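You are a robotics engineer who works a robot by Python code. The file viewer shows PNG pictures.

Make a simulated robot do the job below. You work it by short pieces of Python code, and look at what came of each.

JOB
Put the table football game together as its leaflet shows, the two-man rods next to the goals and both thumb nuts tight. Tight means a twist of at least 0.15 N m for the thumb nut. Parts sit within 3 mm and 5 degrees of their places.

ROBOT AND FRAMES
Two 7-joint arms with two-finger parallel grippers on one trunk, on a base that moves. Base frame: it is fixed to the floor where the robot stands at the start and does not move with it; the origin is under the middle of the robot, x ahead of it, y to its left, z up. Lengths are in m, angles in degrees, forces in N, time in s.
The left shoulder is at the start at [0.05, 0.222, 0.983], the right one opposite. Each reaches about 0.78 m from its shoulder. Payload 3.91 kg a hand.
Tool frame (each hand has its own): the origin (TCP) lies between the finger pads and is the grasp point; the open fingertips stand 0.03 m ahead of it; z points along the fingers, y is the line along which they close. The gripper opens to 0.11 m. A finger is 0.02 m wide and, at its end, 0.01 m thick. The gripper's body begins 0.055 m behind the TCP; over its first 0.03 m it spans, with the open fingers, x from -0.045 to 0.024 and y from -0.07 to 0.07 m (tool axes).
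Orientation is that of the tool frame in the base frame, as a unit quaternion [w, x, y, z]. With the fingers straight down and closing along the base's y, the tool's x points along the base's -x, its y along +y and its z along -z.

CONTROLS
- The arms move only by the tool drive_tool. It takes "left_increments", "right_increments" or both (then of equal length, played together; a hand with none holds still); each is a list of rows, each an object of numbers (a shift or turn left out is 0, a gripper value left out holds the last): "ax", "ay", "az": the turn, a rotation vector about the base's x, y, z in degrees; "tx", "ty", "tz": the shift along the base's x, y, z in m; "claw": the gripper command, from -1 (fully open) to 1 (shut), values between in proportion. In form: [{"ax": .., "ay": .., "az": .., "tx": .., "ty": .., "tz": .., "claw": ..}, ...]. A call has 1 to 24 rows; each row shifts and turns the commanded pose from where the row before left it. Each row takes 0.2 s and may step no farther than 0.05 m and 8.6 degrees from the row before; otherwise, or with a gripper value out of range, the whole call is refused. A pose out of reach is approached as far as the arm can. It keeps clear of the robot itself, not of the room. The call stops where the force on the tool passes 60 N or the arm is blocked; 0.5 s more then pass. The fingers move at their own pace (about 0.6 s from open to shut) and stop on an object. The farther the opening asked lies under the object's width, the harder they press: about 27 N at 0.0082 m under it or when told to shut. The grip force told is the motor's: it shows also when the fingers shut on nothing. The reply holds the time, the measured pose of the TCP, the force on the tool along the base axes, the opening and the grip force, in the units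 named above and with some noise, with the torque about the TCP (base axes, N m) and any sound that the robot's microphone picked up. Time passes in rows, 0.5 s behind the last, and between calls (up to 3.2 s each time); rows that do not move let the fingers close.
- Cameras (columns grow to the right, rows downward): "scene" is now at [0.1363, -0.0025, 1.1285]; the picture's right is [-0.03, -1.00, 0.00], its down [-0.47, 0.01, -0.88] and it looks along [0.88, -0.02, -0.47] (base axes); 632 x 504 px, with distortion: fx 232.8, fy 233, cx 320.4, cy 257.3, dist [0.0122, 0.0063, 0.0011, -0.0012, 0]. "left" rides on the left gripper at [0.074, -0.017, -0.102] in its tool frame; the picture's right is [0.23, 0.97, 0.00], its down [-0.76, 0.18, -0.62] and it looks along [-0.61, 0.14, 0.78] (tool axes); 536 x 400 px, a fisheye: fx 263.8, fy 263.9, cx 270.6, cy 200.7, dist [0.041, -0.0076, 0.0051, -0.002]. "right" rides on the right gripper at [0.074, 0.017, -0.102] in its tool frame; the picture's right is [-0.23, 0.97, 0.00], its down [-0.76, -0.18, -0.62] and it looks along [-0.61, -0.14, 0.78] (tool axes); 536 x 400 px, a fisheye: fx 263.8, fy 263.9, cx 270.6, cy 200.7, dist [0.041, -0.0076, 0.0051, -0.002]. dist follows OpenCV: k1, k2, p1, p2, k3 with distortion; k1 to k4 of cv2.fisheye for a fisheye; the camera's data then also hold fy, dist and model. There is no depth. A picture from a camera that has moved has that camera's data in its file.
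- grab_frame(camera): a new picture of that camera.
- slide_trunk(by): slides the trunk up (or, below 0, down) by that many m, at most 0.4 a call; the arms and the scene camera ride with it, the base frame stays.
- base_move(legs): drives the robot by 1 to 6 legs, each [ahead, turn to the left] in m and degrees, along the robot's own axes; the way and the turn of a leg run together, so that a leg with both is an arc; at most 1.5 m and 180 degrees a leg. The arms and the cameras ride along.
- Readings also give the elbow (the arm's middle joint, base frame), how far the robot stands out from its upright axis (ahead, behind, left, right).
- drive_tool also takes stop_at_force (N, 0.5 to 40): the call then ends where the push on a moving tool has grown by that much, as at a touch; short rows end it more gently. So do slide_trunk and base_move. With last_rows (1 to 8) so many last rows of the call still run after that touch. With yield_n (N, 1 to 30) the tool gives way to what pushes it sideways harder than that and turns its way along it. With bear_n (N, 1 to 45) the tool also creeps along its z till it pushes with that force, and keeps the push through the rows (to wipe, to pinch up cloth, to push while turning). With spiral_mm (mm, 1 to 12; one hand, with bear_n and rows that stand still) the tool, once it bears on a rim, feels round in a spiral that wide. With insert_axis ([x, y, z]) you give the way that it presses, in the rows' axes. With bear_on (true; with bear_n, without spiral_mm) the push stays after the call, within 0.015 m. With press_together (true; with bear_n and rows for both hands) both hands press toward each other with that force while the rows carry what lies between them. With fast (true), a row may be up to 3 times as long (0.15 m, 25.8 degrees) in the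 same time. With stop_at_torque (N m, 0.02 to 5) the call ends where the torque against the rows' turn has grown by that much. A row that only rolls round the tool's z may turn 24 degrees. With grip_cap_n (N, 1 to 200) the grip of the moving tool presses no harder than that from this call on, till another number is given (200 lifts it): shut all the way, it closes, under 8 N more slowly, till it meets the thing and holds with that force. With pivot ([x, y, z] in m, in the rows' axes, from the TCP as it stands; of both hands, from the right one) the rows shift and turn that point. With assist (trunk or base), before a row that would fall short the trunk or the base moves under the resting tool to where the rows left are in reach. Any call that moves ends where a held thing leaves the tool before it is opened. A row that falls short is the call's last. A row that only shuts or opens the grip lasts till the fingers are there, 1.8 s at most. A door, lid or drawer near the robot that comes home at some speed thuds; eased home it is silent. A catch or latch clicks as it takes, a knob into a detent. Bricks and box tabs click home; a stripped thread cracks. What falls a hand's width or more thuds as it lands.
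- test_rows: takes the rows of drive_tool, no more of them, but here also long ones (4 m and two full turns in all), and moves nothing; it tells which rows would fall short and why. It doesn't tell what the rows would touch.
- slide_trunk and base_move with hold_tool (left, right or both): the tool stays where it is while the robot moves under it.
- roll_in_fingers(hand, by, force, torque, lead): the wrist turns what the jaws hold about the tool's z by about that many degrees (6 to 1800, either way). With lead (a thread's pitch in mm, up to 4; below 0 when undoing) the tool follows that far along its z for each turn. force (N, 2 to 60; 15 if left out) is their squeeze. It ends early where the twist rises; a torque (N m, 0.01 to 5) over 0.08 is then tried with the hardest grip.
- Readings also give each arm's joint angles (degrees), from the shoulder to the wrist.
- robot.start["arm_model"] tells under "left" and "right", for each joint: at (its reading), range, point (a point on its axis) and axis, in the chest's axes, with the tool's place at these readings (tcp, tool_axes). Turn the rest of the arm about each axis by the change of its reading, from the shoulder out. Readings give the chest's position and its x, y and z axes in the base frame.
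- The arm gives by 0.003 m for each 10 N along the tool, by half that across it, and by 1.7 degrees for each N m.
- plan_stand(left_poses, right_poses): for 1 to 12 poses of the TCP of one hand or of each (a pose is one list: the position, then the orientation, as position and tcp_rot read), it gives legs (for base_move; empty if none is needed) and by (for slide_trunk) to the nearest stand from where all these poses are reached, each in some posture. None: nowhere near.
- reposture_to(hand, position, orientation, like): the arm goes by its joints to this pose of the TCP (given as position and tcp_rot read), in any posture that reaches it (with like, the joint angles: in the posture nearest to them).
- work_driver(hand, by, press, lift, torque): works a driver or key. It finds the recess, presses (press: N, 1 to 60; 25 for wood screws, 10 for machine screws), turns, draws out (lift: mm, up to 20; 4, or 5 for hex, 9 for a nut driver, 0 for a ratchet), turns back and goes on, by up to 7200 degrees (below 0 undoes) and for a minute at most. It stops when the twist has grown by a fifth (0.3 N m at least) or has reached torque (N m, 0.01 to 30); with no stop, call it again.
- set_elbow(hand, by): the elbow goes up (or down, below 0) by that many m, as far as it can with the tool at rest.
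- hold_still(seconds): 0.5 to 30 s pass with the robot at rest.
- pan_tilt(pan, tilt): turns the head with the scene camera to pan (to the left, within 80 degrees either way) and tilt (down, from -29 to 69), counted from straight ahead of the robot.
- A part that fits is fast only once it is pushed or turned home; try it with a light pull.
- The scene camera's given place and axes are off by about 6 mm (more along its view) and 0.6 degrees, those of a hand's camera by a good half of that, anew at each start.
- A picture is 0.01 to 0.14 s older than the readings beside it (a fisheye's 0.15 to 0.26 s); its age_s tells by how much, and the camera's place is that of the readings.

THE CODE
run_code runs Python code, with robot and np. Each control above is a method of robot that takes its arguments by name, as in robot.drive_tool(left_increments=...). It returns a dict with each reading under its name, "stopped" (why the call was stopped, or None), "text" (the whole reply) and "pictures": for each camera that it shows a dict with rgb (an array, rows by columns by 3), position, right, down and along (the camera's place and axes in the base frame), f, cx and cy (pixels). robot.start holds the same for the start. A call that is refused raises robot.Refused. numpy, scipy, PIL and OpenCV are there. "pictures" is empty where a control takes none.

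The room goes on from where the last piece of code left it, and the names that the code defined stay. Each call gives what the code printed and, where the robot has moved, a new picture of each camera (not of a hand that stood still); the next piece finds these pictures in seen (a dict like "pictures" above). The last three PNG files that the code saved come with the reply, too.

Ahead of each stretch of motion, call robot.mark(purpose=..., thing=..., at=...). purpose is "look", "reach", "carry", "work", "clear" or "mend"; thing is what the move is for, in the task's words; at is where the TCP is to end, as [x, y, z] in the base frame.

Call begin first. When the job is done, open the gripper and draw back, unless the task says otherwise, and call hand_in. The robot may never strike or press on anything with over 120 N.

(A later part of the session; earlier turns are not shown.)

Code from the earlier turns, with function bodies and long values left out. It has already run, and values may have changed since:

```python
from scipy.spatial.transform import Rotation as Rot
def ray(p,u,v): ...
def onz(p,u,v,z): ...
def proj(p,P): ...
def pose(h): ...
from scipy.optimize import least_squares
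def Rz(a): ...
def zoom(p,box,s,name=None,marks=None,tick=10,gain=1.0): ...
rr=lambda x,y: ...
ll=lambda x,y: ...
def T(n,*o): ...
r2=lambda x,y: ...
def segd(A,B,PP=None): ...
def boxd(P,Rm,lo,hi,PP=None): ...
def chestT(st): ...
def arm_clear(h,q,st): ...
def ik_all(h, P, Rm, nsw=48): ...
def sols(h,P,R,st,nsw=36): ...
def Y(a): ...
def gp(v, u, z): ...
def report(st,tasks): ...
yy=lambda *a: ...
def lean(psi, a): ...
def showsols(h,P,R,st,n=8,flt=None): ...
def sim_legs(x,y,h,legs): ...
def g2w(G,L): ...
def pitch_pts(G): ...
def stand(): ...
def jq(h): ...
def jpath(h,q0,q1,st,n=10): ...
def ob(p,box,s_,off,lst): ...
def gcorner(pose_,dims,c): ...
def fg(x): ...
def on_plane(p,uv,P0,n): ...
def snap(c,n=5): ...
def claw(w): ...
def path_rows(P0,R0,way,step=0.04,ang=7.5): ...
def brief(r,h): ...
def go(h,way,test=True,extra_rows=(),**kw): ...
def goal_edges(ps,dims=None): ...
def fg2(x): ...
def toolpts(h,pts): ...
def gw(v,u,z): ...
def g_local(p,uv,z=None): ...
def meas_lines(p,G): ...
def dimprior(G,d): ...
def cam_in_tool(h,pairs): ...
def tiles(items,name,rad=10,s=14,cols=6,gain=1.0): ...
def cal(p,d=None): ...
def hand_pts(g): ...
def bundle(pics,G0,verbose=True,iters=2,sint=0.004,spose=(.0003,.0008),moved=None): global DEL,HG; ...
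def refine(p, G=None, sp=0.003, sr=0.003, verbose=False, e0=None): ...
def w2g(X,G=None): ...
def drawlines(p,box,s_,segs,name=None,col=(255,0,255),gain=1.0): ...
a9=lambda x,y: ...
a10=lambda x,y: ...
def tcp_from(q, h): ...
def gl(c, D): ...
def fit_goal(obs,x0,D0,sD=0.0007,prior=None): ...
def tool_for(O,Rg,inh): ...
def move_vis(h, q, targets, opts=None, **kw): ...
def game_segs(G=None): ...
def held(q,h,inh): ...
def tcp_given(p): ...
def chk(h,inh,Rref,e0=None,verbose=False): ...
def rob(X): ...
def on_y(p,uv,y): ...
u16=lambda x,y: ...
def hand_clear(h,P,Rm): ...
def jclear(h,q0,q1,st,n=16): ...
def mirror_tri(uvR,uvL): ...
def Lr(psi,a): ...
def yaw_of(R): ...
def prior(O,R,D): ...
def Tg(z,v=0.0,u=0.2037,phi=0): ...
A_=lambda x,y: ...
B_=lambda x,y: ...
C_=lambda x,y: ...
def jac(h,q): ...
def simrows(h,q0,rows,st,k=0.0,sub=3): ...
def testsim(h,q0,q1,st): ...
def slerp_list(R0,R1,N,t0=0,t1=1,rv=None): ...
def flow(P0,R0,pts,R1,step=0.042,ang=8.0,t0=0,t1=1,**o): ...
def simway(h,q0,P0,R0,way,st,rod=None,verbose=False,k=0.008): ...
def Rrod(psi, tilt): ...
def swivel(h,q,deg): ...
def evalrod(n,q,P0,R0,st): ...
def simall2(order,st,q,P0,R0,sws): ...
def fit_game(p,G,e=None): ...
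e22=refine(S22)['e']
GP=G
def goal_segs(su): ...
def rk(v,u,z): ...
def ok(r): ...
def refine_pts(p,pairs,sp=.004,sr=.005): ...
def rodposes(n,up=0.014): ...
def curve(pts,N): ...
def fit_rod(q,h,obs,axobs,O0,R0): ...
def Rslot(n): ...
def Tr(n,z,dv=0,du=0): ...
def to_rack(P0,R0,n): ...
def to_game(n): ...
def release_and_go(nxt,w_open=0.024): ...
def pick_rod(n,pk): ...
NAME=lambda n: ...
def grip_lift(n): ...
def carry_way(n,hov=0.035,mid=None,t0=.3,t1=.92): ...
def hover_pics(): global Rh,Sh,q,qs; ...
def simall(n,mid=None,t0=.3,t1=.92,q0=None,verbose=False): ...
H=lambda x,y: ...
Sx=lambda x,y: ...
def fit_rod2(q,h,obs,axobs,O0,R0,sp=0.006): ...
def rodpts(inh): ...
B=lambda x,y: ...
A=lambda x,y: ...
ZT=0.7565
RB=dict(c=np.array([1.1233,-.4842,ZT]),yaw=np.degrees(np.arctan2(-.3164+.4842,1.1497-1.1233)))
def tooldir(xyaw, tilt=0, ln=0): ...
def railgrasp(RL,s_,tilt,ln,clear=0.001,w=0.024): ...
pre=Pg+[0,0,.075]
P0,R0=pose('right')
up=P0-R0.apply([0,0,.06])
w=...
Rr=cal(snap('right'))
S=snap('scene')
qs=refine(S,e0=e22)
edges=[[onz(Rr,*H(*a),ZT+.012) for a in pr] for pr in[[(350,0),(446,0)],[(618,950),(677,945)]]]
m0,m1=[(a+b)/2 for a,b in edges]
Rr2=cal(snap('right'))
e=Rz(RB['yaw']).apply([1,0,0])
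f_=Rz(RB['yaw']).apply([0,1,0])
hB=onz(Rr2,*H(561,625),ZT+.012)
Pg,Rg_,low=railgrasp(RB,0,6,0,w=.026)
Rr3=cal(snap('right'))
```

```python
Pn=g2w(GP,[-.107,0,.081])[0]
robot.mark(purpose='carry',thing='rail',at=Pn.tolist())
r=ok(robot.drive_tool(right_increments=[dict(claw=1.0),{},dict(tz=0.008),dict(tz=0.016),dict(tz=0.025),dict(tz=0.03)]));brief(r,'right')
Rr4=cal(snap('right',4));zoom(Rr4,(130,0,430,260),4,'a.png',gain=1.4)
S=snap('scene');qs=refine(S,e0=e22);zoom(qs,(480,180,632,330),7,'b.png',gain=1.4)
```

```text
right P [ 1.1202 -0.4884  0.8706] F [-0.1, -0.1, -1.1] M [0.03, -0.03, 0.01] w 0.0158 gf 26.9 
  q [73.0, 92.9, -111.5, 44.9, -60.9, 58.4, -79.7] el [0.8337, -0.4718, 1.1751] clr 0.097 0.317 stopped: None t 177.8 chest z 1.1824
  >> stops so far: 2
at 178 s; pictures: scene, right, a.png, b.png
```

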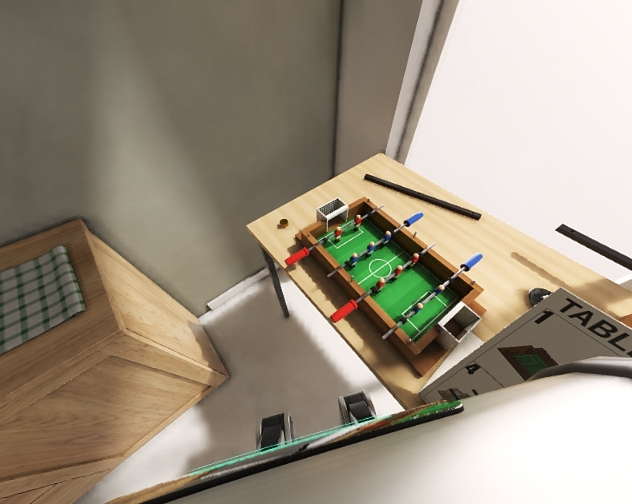

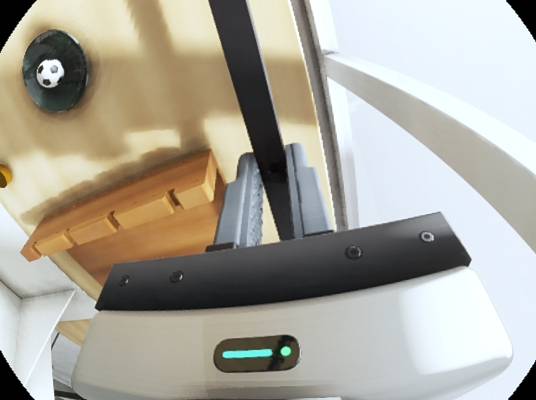

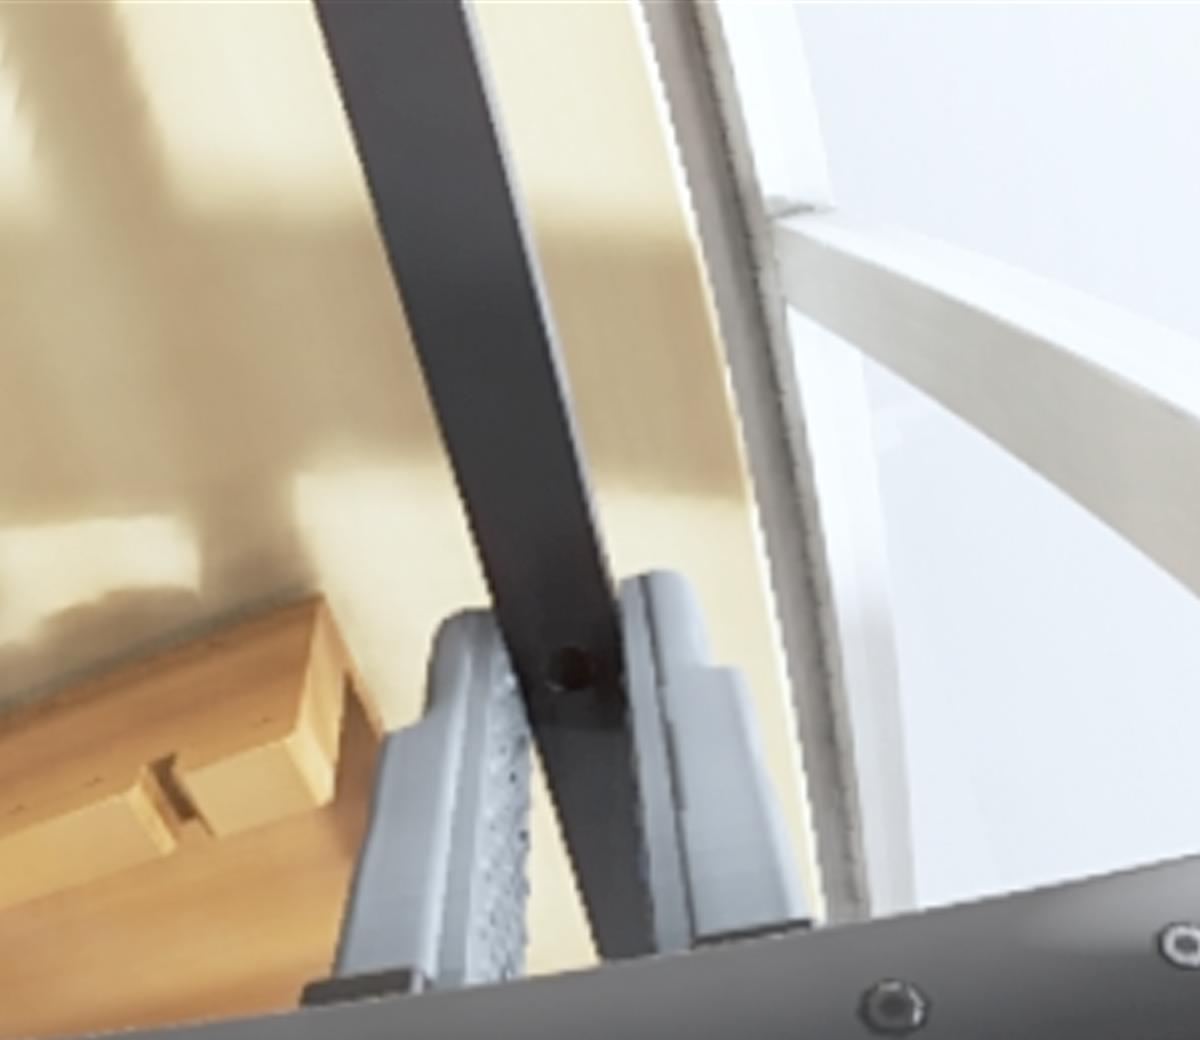

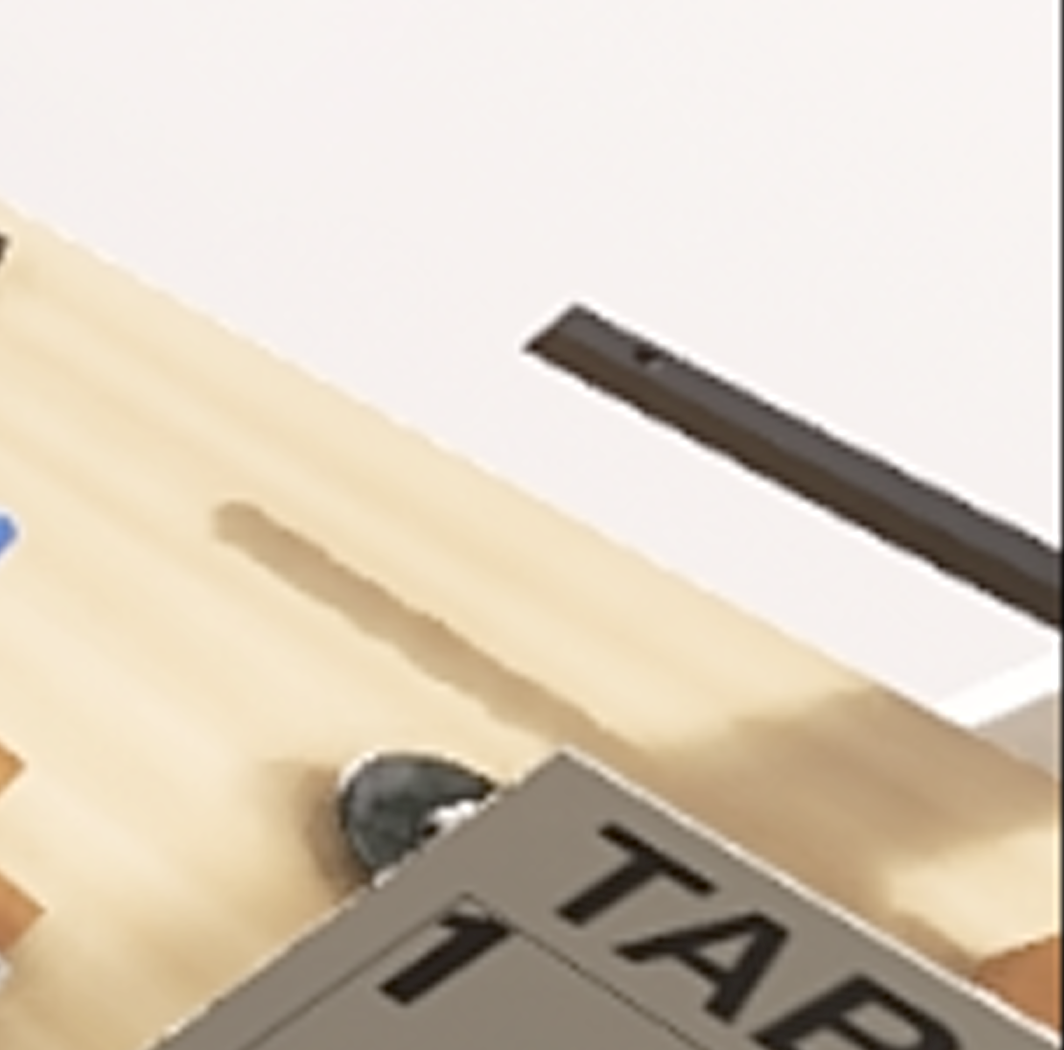

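```python
Rn=tooldir(GP[3]+90);hov=g2w(GP,[-.107,0,.118])[0]
P0,R0=pose('right')
w=flow(P0,R0,[np.array([1.07,-.36,.905]),np.array([.97,-.10,.915]),np.array([.85,.0,.915]),np.array([.72,.005,.91]),hov],Rn,step=.042,t0=0,t1=.6)
simway('right',jq('right'),P0,R0,w,stand(),rod=[np.array([.195,0,.027]),np.array([-.195,0,.027])],verbose=True)
```

```text
rows 18 arm 0.061@17 hand 0.195 rod 0.042 jm 26(j4) dq 13 err 0.002 end [  75.   42.  -94.  118. -107.   83.   54.]
    [  75.   97. -104.   58.  -74.   61.  -67.] [0.102 0.298]
    [  75.   99. -100.   68.  -81.   64.  -57.] [0.105 0.279]
    [ 76.  99. -97.  76. -85.  67. -49.] [0.106 0.26 ]
    [ 76.  98. -95.  82. -88.  69. -41.] [0.105 0.241]
    [ 76.  95. -93.  86. -90.  71. -34.] [0.103 0.224]
    [ 76.  91. -92.  88. -92.  73. -27.] [0.1   0.208]
    [ 77.  87. -91.  89. -93.  75. -21.] [0.097 0.198]
    [ 78.  82. -91.  90. -93.  77. -16.] [0.094 0.195]
    [ 78.  77. -90.  90. -94.  78. -10.] [0.092 0.197]
    [ 78.  72. -90.  91. -94.  79.  -5.] [0.09  0.204]
    [ 79.  67. -90.  92. -95.  80.   1.] [0.087 0.214]
    [ 79.  62. -90.  93. -96.  81.   7.] [0.085 0.22 ]
    [ 79.  57. -90.  95. -97.  82.  14.] [0.083 0.224]
    [ 79.  55. -90. 100. -98.  82.  22.] [0.081 0.222]
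    [ 79.  52. -91. 106. -99.  83.  30.] [0.079 0.216]
    [  78.   49.  -91.  111. -101.   84.   38.] [0.076 0.212]
    [  78.   45.  -92.  115. -103.   84.   47.] [0.071 0.208]
    [  75.   42.  -94.  118. -107.   83.   54.] [0.061 0.199]
at 178 s; pictures: none, as the robot has not moved
```

```python
ok(go('right',w))
Rh=snap('right',4);Sh=snap('scene',4);q=refine(Rh,verbose=True);qs=refine(Sh,e0=e22,verbose=True)
drawlines(q,(130,0,430,260),4,game_segs(),'a.png');drawlines(qs,(270,180,490,390),6,game_segs(),'b.png',gain=1.2)
```

```text
right P [ 0.6837 -0.0021  0.8869] F [-0.3, 0.5, -1.6] M [-0.01, 0.0, 0.01] w 0.0158 gf 27.0 
  q [77.3, 41.7, -97.1, 117.5, -105.5, 80.8, 53.3] el [0.8674, -0.218, 1.1298] clr 0.068 0.201 stopped: None t 181.9 chest z 1.183
  >> stops so far: 2
  err mm [-0.6  0.7 -0.8] deg [-0.07  0.09 -0.04]
refine n 43 rms 0.15 shift(world) mm [-1.   3.9 -1.8] rot [-0.5   0.14 -0.12]
refine n 26 rms 0.04 shift(world) mm [ 1.2  3.6 -1.1] rot [ 0.11 -0.01  0.04]
at 182 s; pictures: scene, right, a.png, b.png
```

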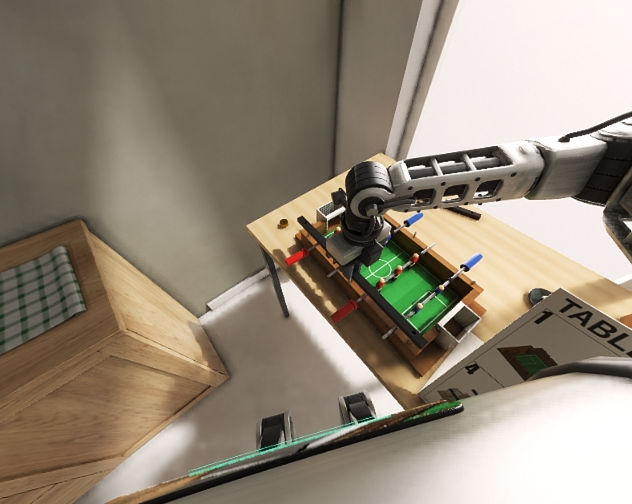

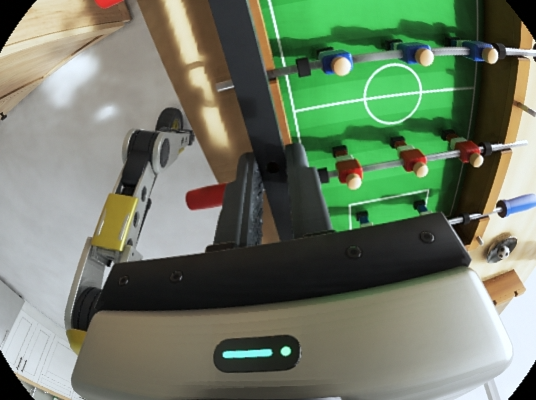

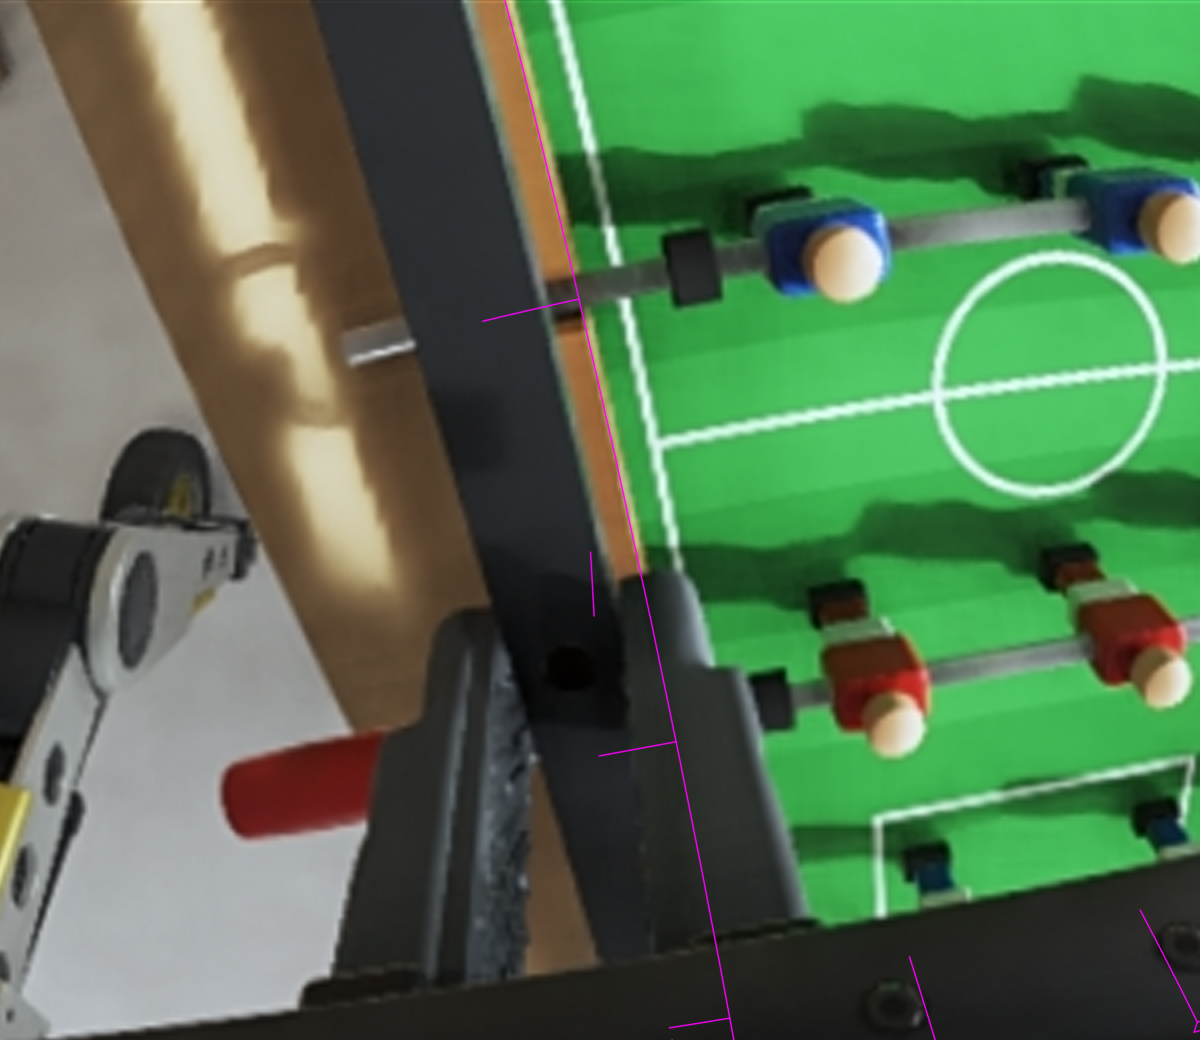

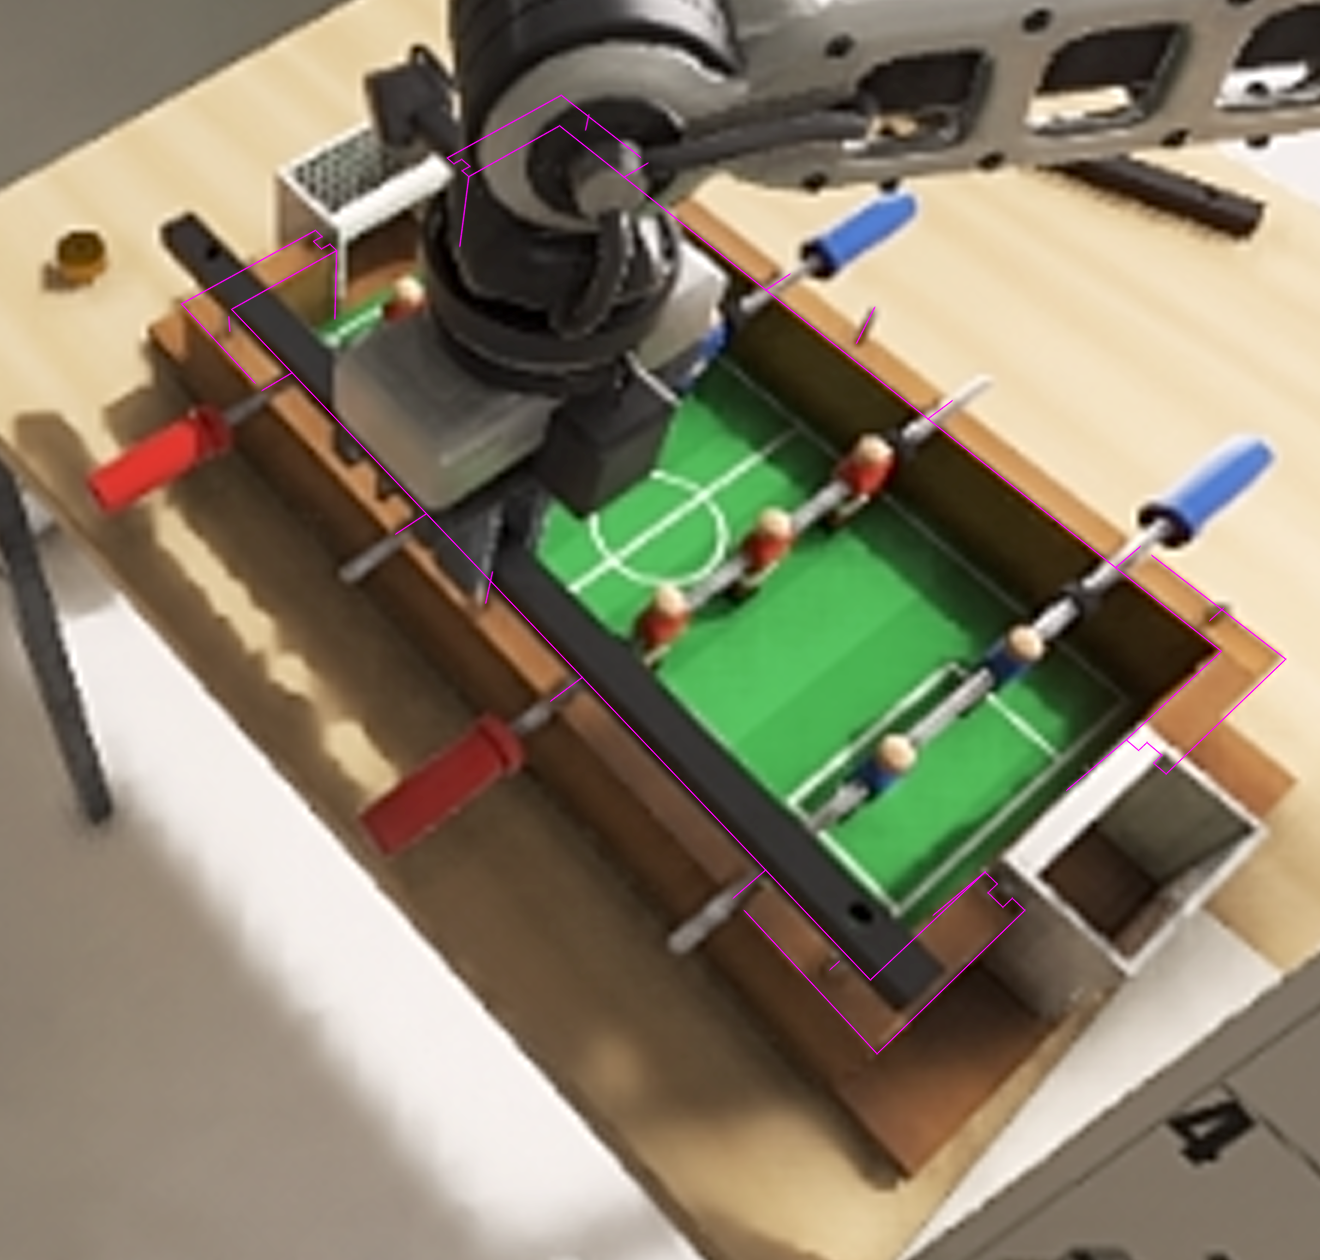

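```python
from scipy.ndimage import map_coordinates, gaussian_filter
def edge_pts(p,A,B,n=14,half=4,pol=1,lin=True):
    # subpixel edge across the projected 3D segment A-B; pol=+1: brighter toward +normal (picture right)
    g=(p['rgb'].astype(float)/255).mean(2);out=[]
    for t in np.linspace(0,1,n):
        X=A+(B-A)*t;u0,u1=proj(p,[X,X+(B-A)*1e-3]);d=(u1-u0)/np.linalg.norm(u1-u0);nn=np.array([d[1],-d[0]]);nn*=np.sign(nn[0])
        s=np.arange(-half,half+.01,.1);pr=np.mean([map_coordinates(g,[(u0[1]+k*d[1]+s*nn[1]),(u0[0]+k*d[0]+s*nn[0])],order=1,mode='nearest') for k in(-2,-1,0,1,2)],0)
        dg=gaussian_filter(np.gradient(pr),5)*pol;i=dg.argmax()
        if 3<i<len(s)-4 and dg[i]>0.002: out.append(u0+s[i]*nn)
    return np.array(out)
def hole_c(p,uv,r=7):
    g=p['rgb'].astype(float).mean(2);x0,y0=int(round(uv[0])),int(round(uv[1]));W=g[y0-r:y0+r+1,x0-r:x0+r+1];yy,xx=np.mgrid[y0-r:y0+r+1,x0-r:x0+r+1]
    rr=np.hypot(xx-uv[0],yy-uv[1]);bg=np.median(W[(rr>r-1)&(rr<=r+.5)]);lo=np.percentile(W[rr<r],8)
    wg=np.clip((bg-W)/(bg-lo)*1.6-.3,0,1)*(rr<=r);return np.array([(wg*xx).sum(),(wg*yy).sum()])/wg.sum(),np.sqrt(wg.sum()/np.pi)
def rail_edges(p,zt=.021):
    Pt,Rt=tcp_from(p,'right');T=lambda *x:Pt+Rt.apply(x)
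    return [edge_pts(p,T(.02,-.008,zt),T(.088,-.008,zt),pol=-1),edge_pts(p,T(.02,.008,zt),T(.088,.008,zt),pol=1,half=3)]
eL,eR=rail_edges(Rr4)
hc,hr=hole_c(q,H(570,668));hc4,hr4=hole_c(Rr4,H(570,668));hc3,hr3=hole_c(Rr3,H(570,668));print(hc,hr,hc4,hr4,hc3,hr3)
zoom(Rr4,(190,0,330,200),6,'a.png',marks=np.vstack([eL,eR,[hc4]]),gain=1.5)
def totool(p,uv,zt):
    Pt,Rt=tcp_from(p,'right');o=Rt.inv().apply(p['position']-Pt);d=Rt.inv().apply(ray(p,*uv));return o+d*(zt-o[2])/d[2]
for zt in(.019,.021):
    l=np.array([totool(Rr4,u,zt) for u in eL]);r_=np.array([totool(Rr4,u,zt) for u in eR])
    print(zt,np.polyfit(l[:,0],l[:,1],1)*1e3,np.polyfit(r_[:,0],r_[:,1],1)*1e3,totool(Rr4,hc4,zt)*1e3)
h1=hole_c(qs,Sx(212,251),3);h2=hole_c(qs,Sx(861,912),3);print(h1,h2)
zoom(qs,(290,205,330,245),18,'b.png',marks=[h1[0]],gain=1.5);zoom(qs,(395,315,435,355),18,'c.png',marks=[h2[0]],gain=1.5)
```

```text
[272.5905 167.3026] 5.9597015469072465 [273.9867 167.3634] 5.293796210082855 [272.5881 166.8714] 5.732010681418072
0.019 [ 0.2217 -7.736 ] [-3.363   7.8851] [ 2.9902  0.941  19.    ]
0.021 [ 0.2217 -8.1149] [-3.363   7.7545] [ 1.8103  0.7022 21.    ]
(array([305.5829, 221.945 ]), np.float64(1.4961540689285675)) (array([413.5271, 332.0358]), np.float64(1.7953223468188035))
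at 182 s; pictures: a.png, b.png, c.png
```

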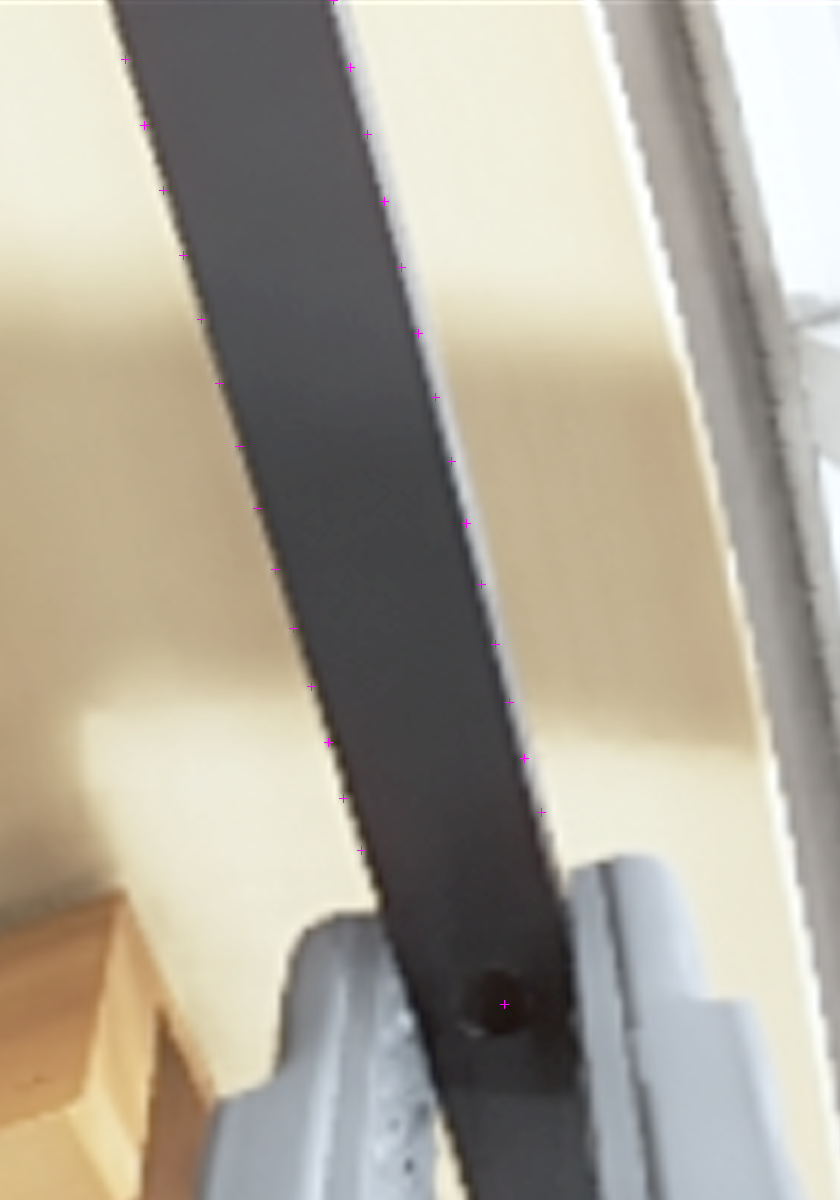

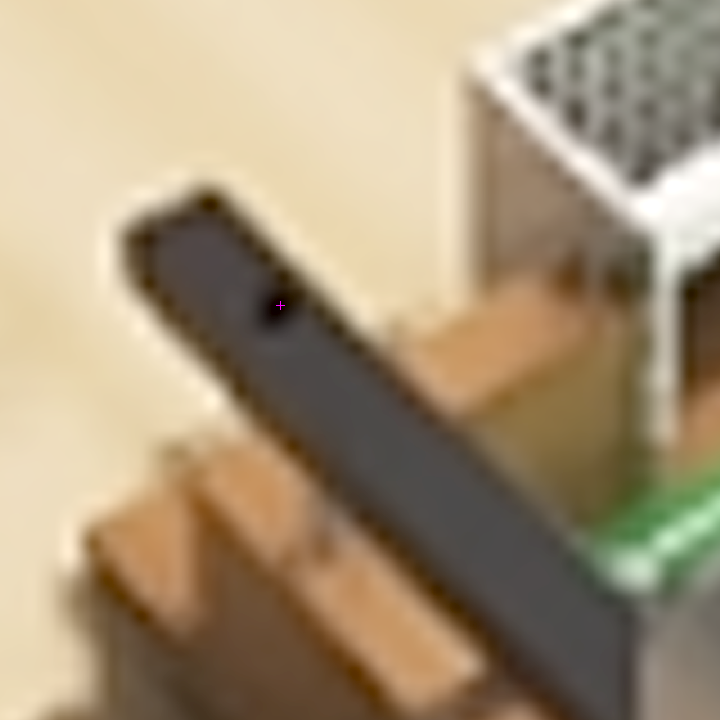

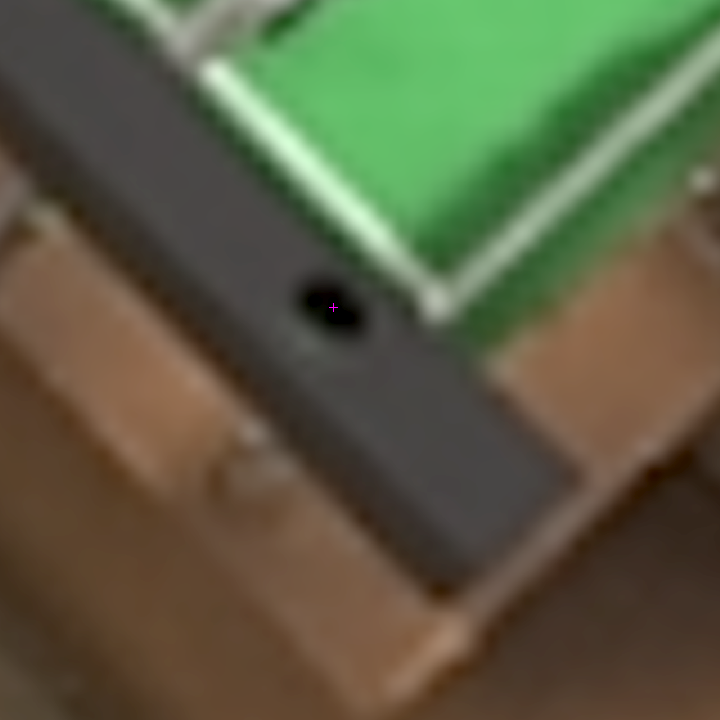

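```python
def fit_rail(q,edges_pic,edges,hc,sobs,Rref,O0):
    Pt,Rt=tcp_from(q,'right');Pe,Re=tcp_from(edges_pic,'right')
    def f(x):
        o=x[:3];ri=Rot.from_rotvec(x[3:6])*R_in0   # rail in tool
        res=[]
        O=Pt+Rt.apply(o);R=Rt*ri
        res.append((proj(q,[O])[0]-hc)/0.4)
        for p,uv,X,sg in sobs: res.append((proj(p,[O+R.apply(X)])[0]-uv)/sg)
        Oe=Pe+Re.apply(o);Rr_=Re*ri;a=Rr_.apply([1,0,0])
        for E,sy in zip(edges,(1,-1)):
            B_=Oe+Rr_.apply([0,sy*.008,0])
            for uv in E:
                nn=np.cross(ray(edges_pic,*uv),a);nn/=np.linalg.norm(nn);res.append([(B_-edges_pic['position'])@nn/0.0003])
        res.append([x[3]/0.01,(x[2]-.021)/.002,x[4]/0.02])
        return np.concatenate(res)
    s_=least_squares(f,np.r_[0,0,.021,0,0,0],x_scale=1e-3,loss='soft_l1',f_scale=2);x=s_.x
    print('res',s_.fun.round(1));inh=(x[:3],Rot.from_rotvec(x[3:6])*R_in0)
    O,R=held(q,'right',inh);print('in tool',(x[:3]*1e3).round(2),np.degrees(x[3:6]).round(2),'in game',(w2g(O)*1e3).round(1),(Rref.inv()*R).as_rotvec(degrees=True).round(2))
    return inh
R_in0=Rot.from_matrix(np.diag([1,-1,-1]))
Rrail=Rz(GP[3]+90)
sobs=[(qs,np.array([305.45,222.0]),[.17,0,0],.4),(qs,h2[0],[-.17,0,0],.3)]
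INH=fit_rail(q,Rr4,(eL,eR),hc,sobs,Rrail,None)
```

```text
res [-0.5 -0.2 -0.8  1.9  0.   0.5 -0.3  0.  -0.4 -0.4 -0.1 -0.2 -0.2 -0.4 -0.1 -0.3 -0.7 -0.6 -0.6 -0.8 -0.9  0.4  0.9  0.6  0.7  0.7  0.4  0.5  0.6  0.6  0.6
  0.6  0.4  0.  -0.4  0.2 -0.2]
in tool [ 1.85 -0.19 21.41] [-0.21 -0.19 -0.15] in game [-109.9    5.4   95.6] [-0.1   1.01  0.06]
at 182 s; pictures: none, as the robot has not moved
```

```python
VW=-.107
def Tl(z,dv=0,du=0,dyaw=0): return tool_for(g2w(GP,[VW+dv,du,z])[0],Rz(dyaw)*Rrail,INH)
ok(move_vis('right',q,[Tl(.0885)],[dict(n=3)]))
q=chk('right',INH,Rrail,q['e'],verbose=True)
Sh=snap('scene',4);qs=refine(Sh,e0=qs['e'],verbose=True);O,R_=held(q,'right',INH)
print(proj(qs,[O+R_.apply([x,0,0]) for x in(.17,-.17)]))
drawlines(q,(130,0,430,260),4,game_segs(),'a.png');zoom(qs,(285,205,435,360),8,'b.png',marks=proj(qs,[O+R_.apply([x,0,0]) for x in(.17,-.17)]),gain=1.4)
```

```text
right P [ 0.6866 -0.0076  0.8798] F [0.4, 0.0, -1.1] M [0.03, -0.02, -0.01] w 0.0158 gf 27.0 
  q [76.4, 43.1, -97.7, 118.6, -107.4, 79.6, 53.4] el [0.8674, -0.2254, 1.1251] clr 0.066 0.194 stopped: None t 182.9 chest z 1.183
  >> stops so far: 2
  err mm [1.  0.7 0. ] deg [-0.37  0.02  0.14]
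refine n 44 rms 0.16 shift(world) mm [-0.5  3.9 -2.1] rot [-0.72  0.18 -0.19]
held in game mm [-106.3    0.2   89. ] [-0.38  0.12  0.06] n 44
refine n 23 rms 0.04 shift(world) mm [ 1.1  3.7 -1. ] rot [ 0.1  -0.01  0.04]
[[307.6985 224.6097]
 [415.634  334.6929]]
at 183 s; pictures: scene, right, a.png, b.png
```

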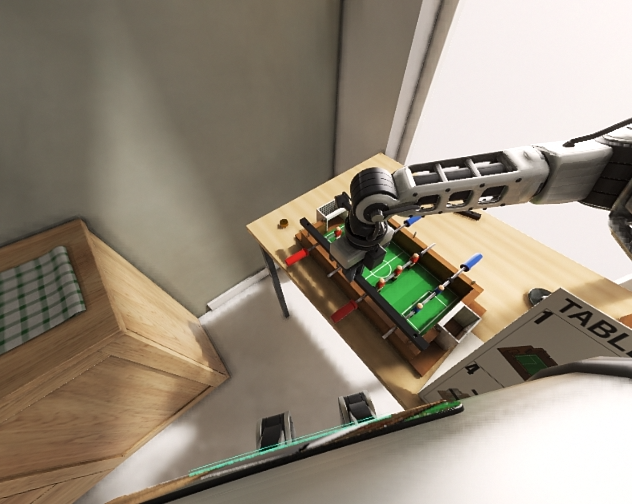

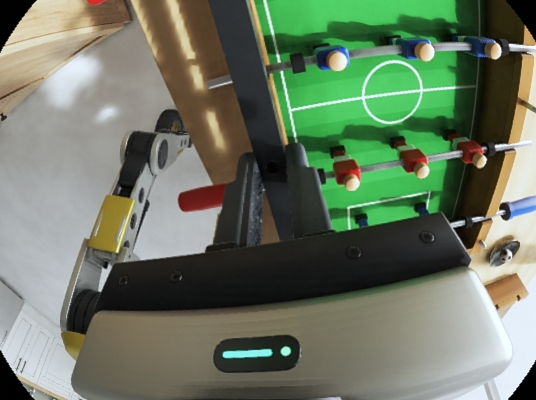

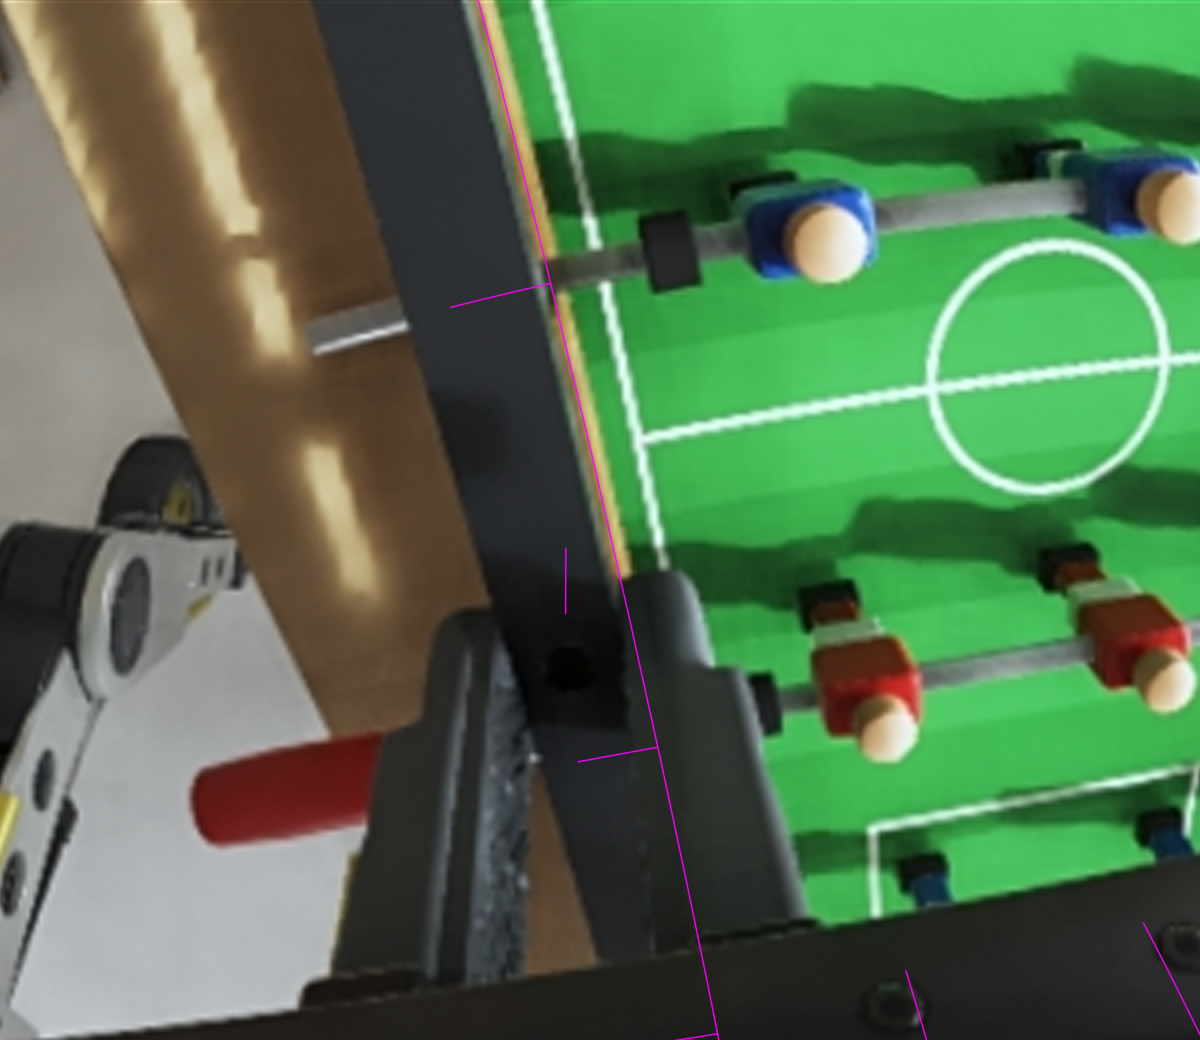

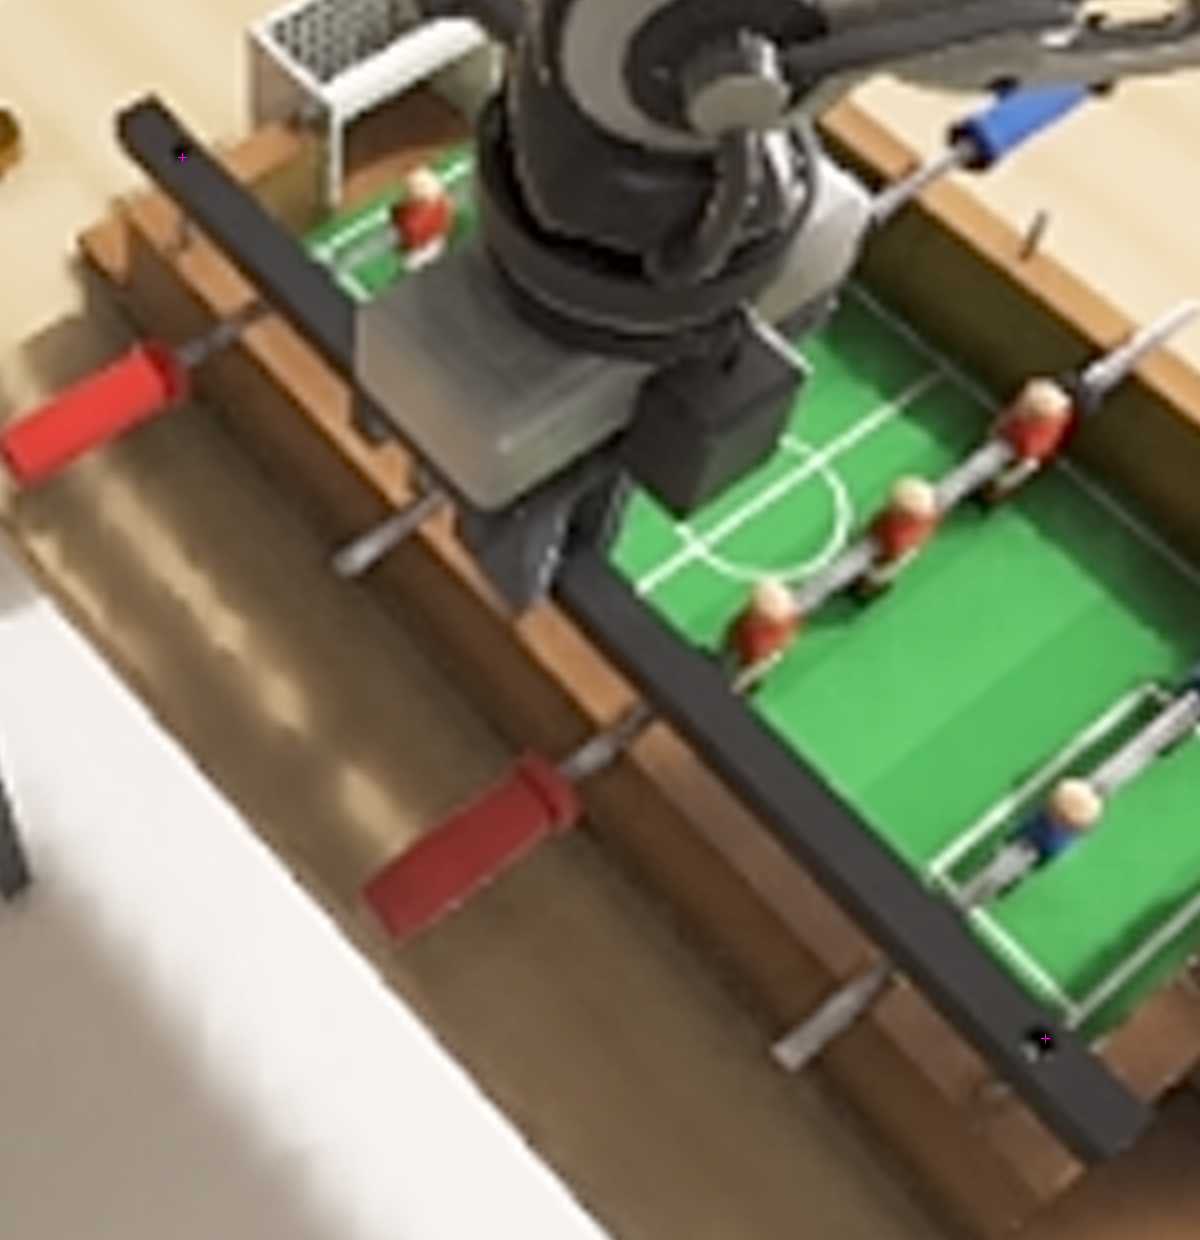

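```python
r=move_vis('right',q,[Tl(.086),Tl(.057)],[dict(n=2),dict(n=10)],stop_at_force=3)
q=chk('right',INH,Rrail,q['e'],verbose=True)
Sh=snap('scene',4);qs=refine(Sh,e0=qs['e']);O,R_=held(q,'right',INH)
drawlines(q,(130,0,430,260),4,game_segs(),'a.png',gain=1.5);zoom(qs,(285,205,435,360),8,'b.png',gain=1.4)
```

```text
right P [ 0.6849 -0.0073  0.8525] F [0.3, -0.3, 0.6] M [-0.12, 0.03, -0.07] w 0.0158 gf 27.0 
  q [73.1, 42.1, -99.4, 116.3, -111.6, 77.1, 53.5] el [0.8634, -0.2277, 1.1076] clr 0.056 0.193 stopped: stopped in row 12 (right hand): the force on the tool changed by as much as was asked; the commanded pose now lies on the row's line, as far along as the tool got t 185.9 chest z 1.183
  >> stops so far: 2
  >> stopped in row 12 (right hand): the force on the tool changed by as much as was asked; the commanded pose now lies on the row's line, as far along as the tool got
  err mm [-0.9  0.6  4.7] deg [-0.13 -0.08  0.06]
refine n 35 rms 0.16 shift(world) mm [-2.3  1.9 -2.3] rot [-0.02 -0.03 -0.1 ]
held in game mm [-107.4   -1.1   59.9] [ 0.46 -0.22  0.08] n 35
at 186 s; pictures: scene, right, a.png, b.png
```

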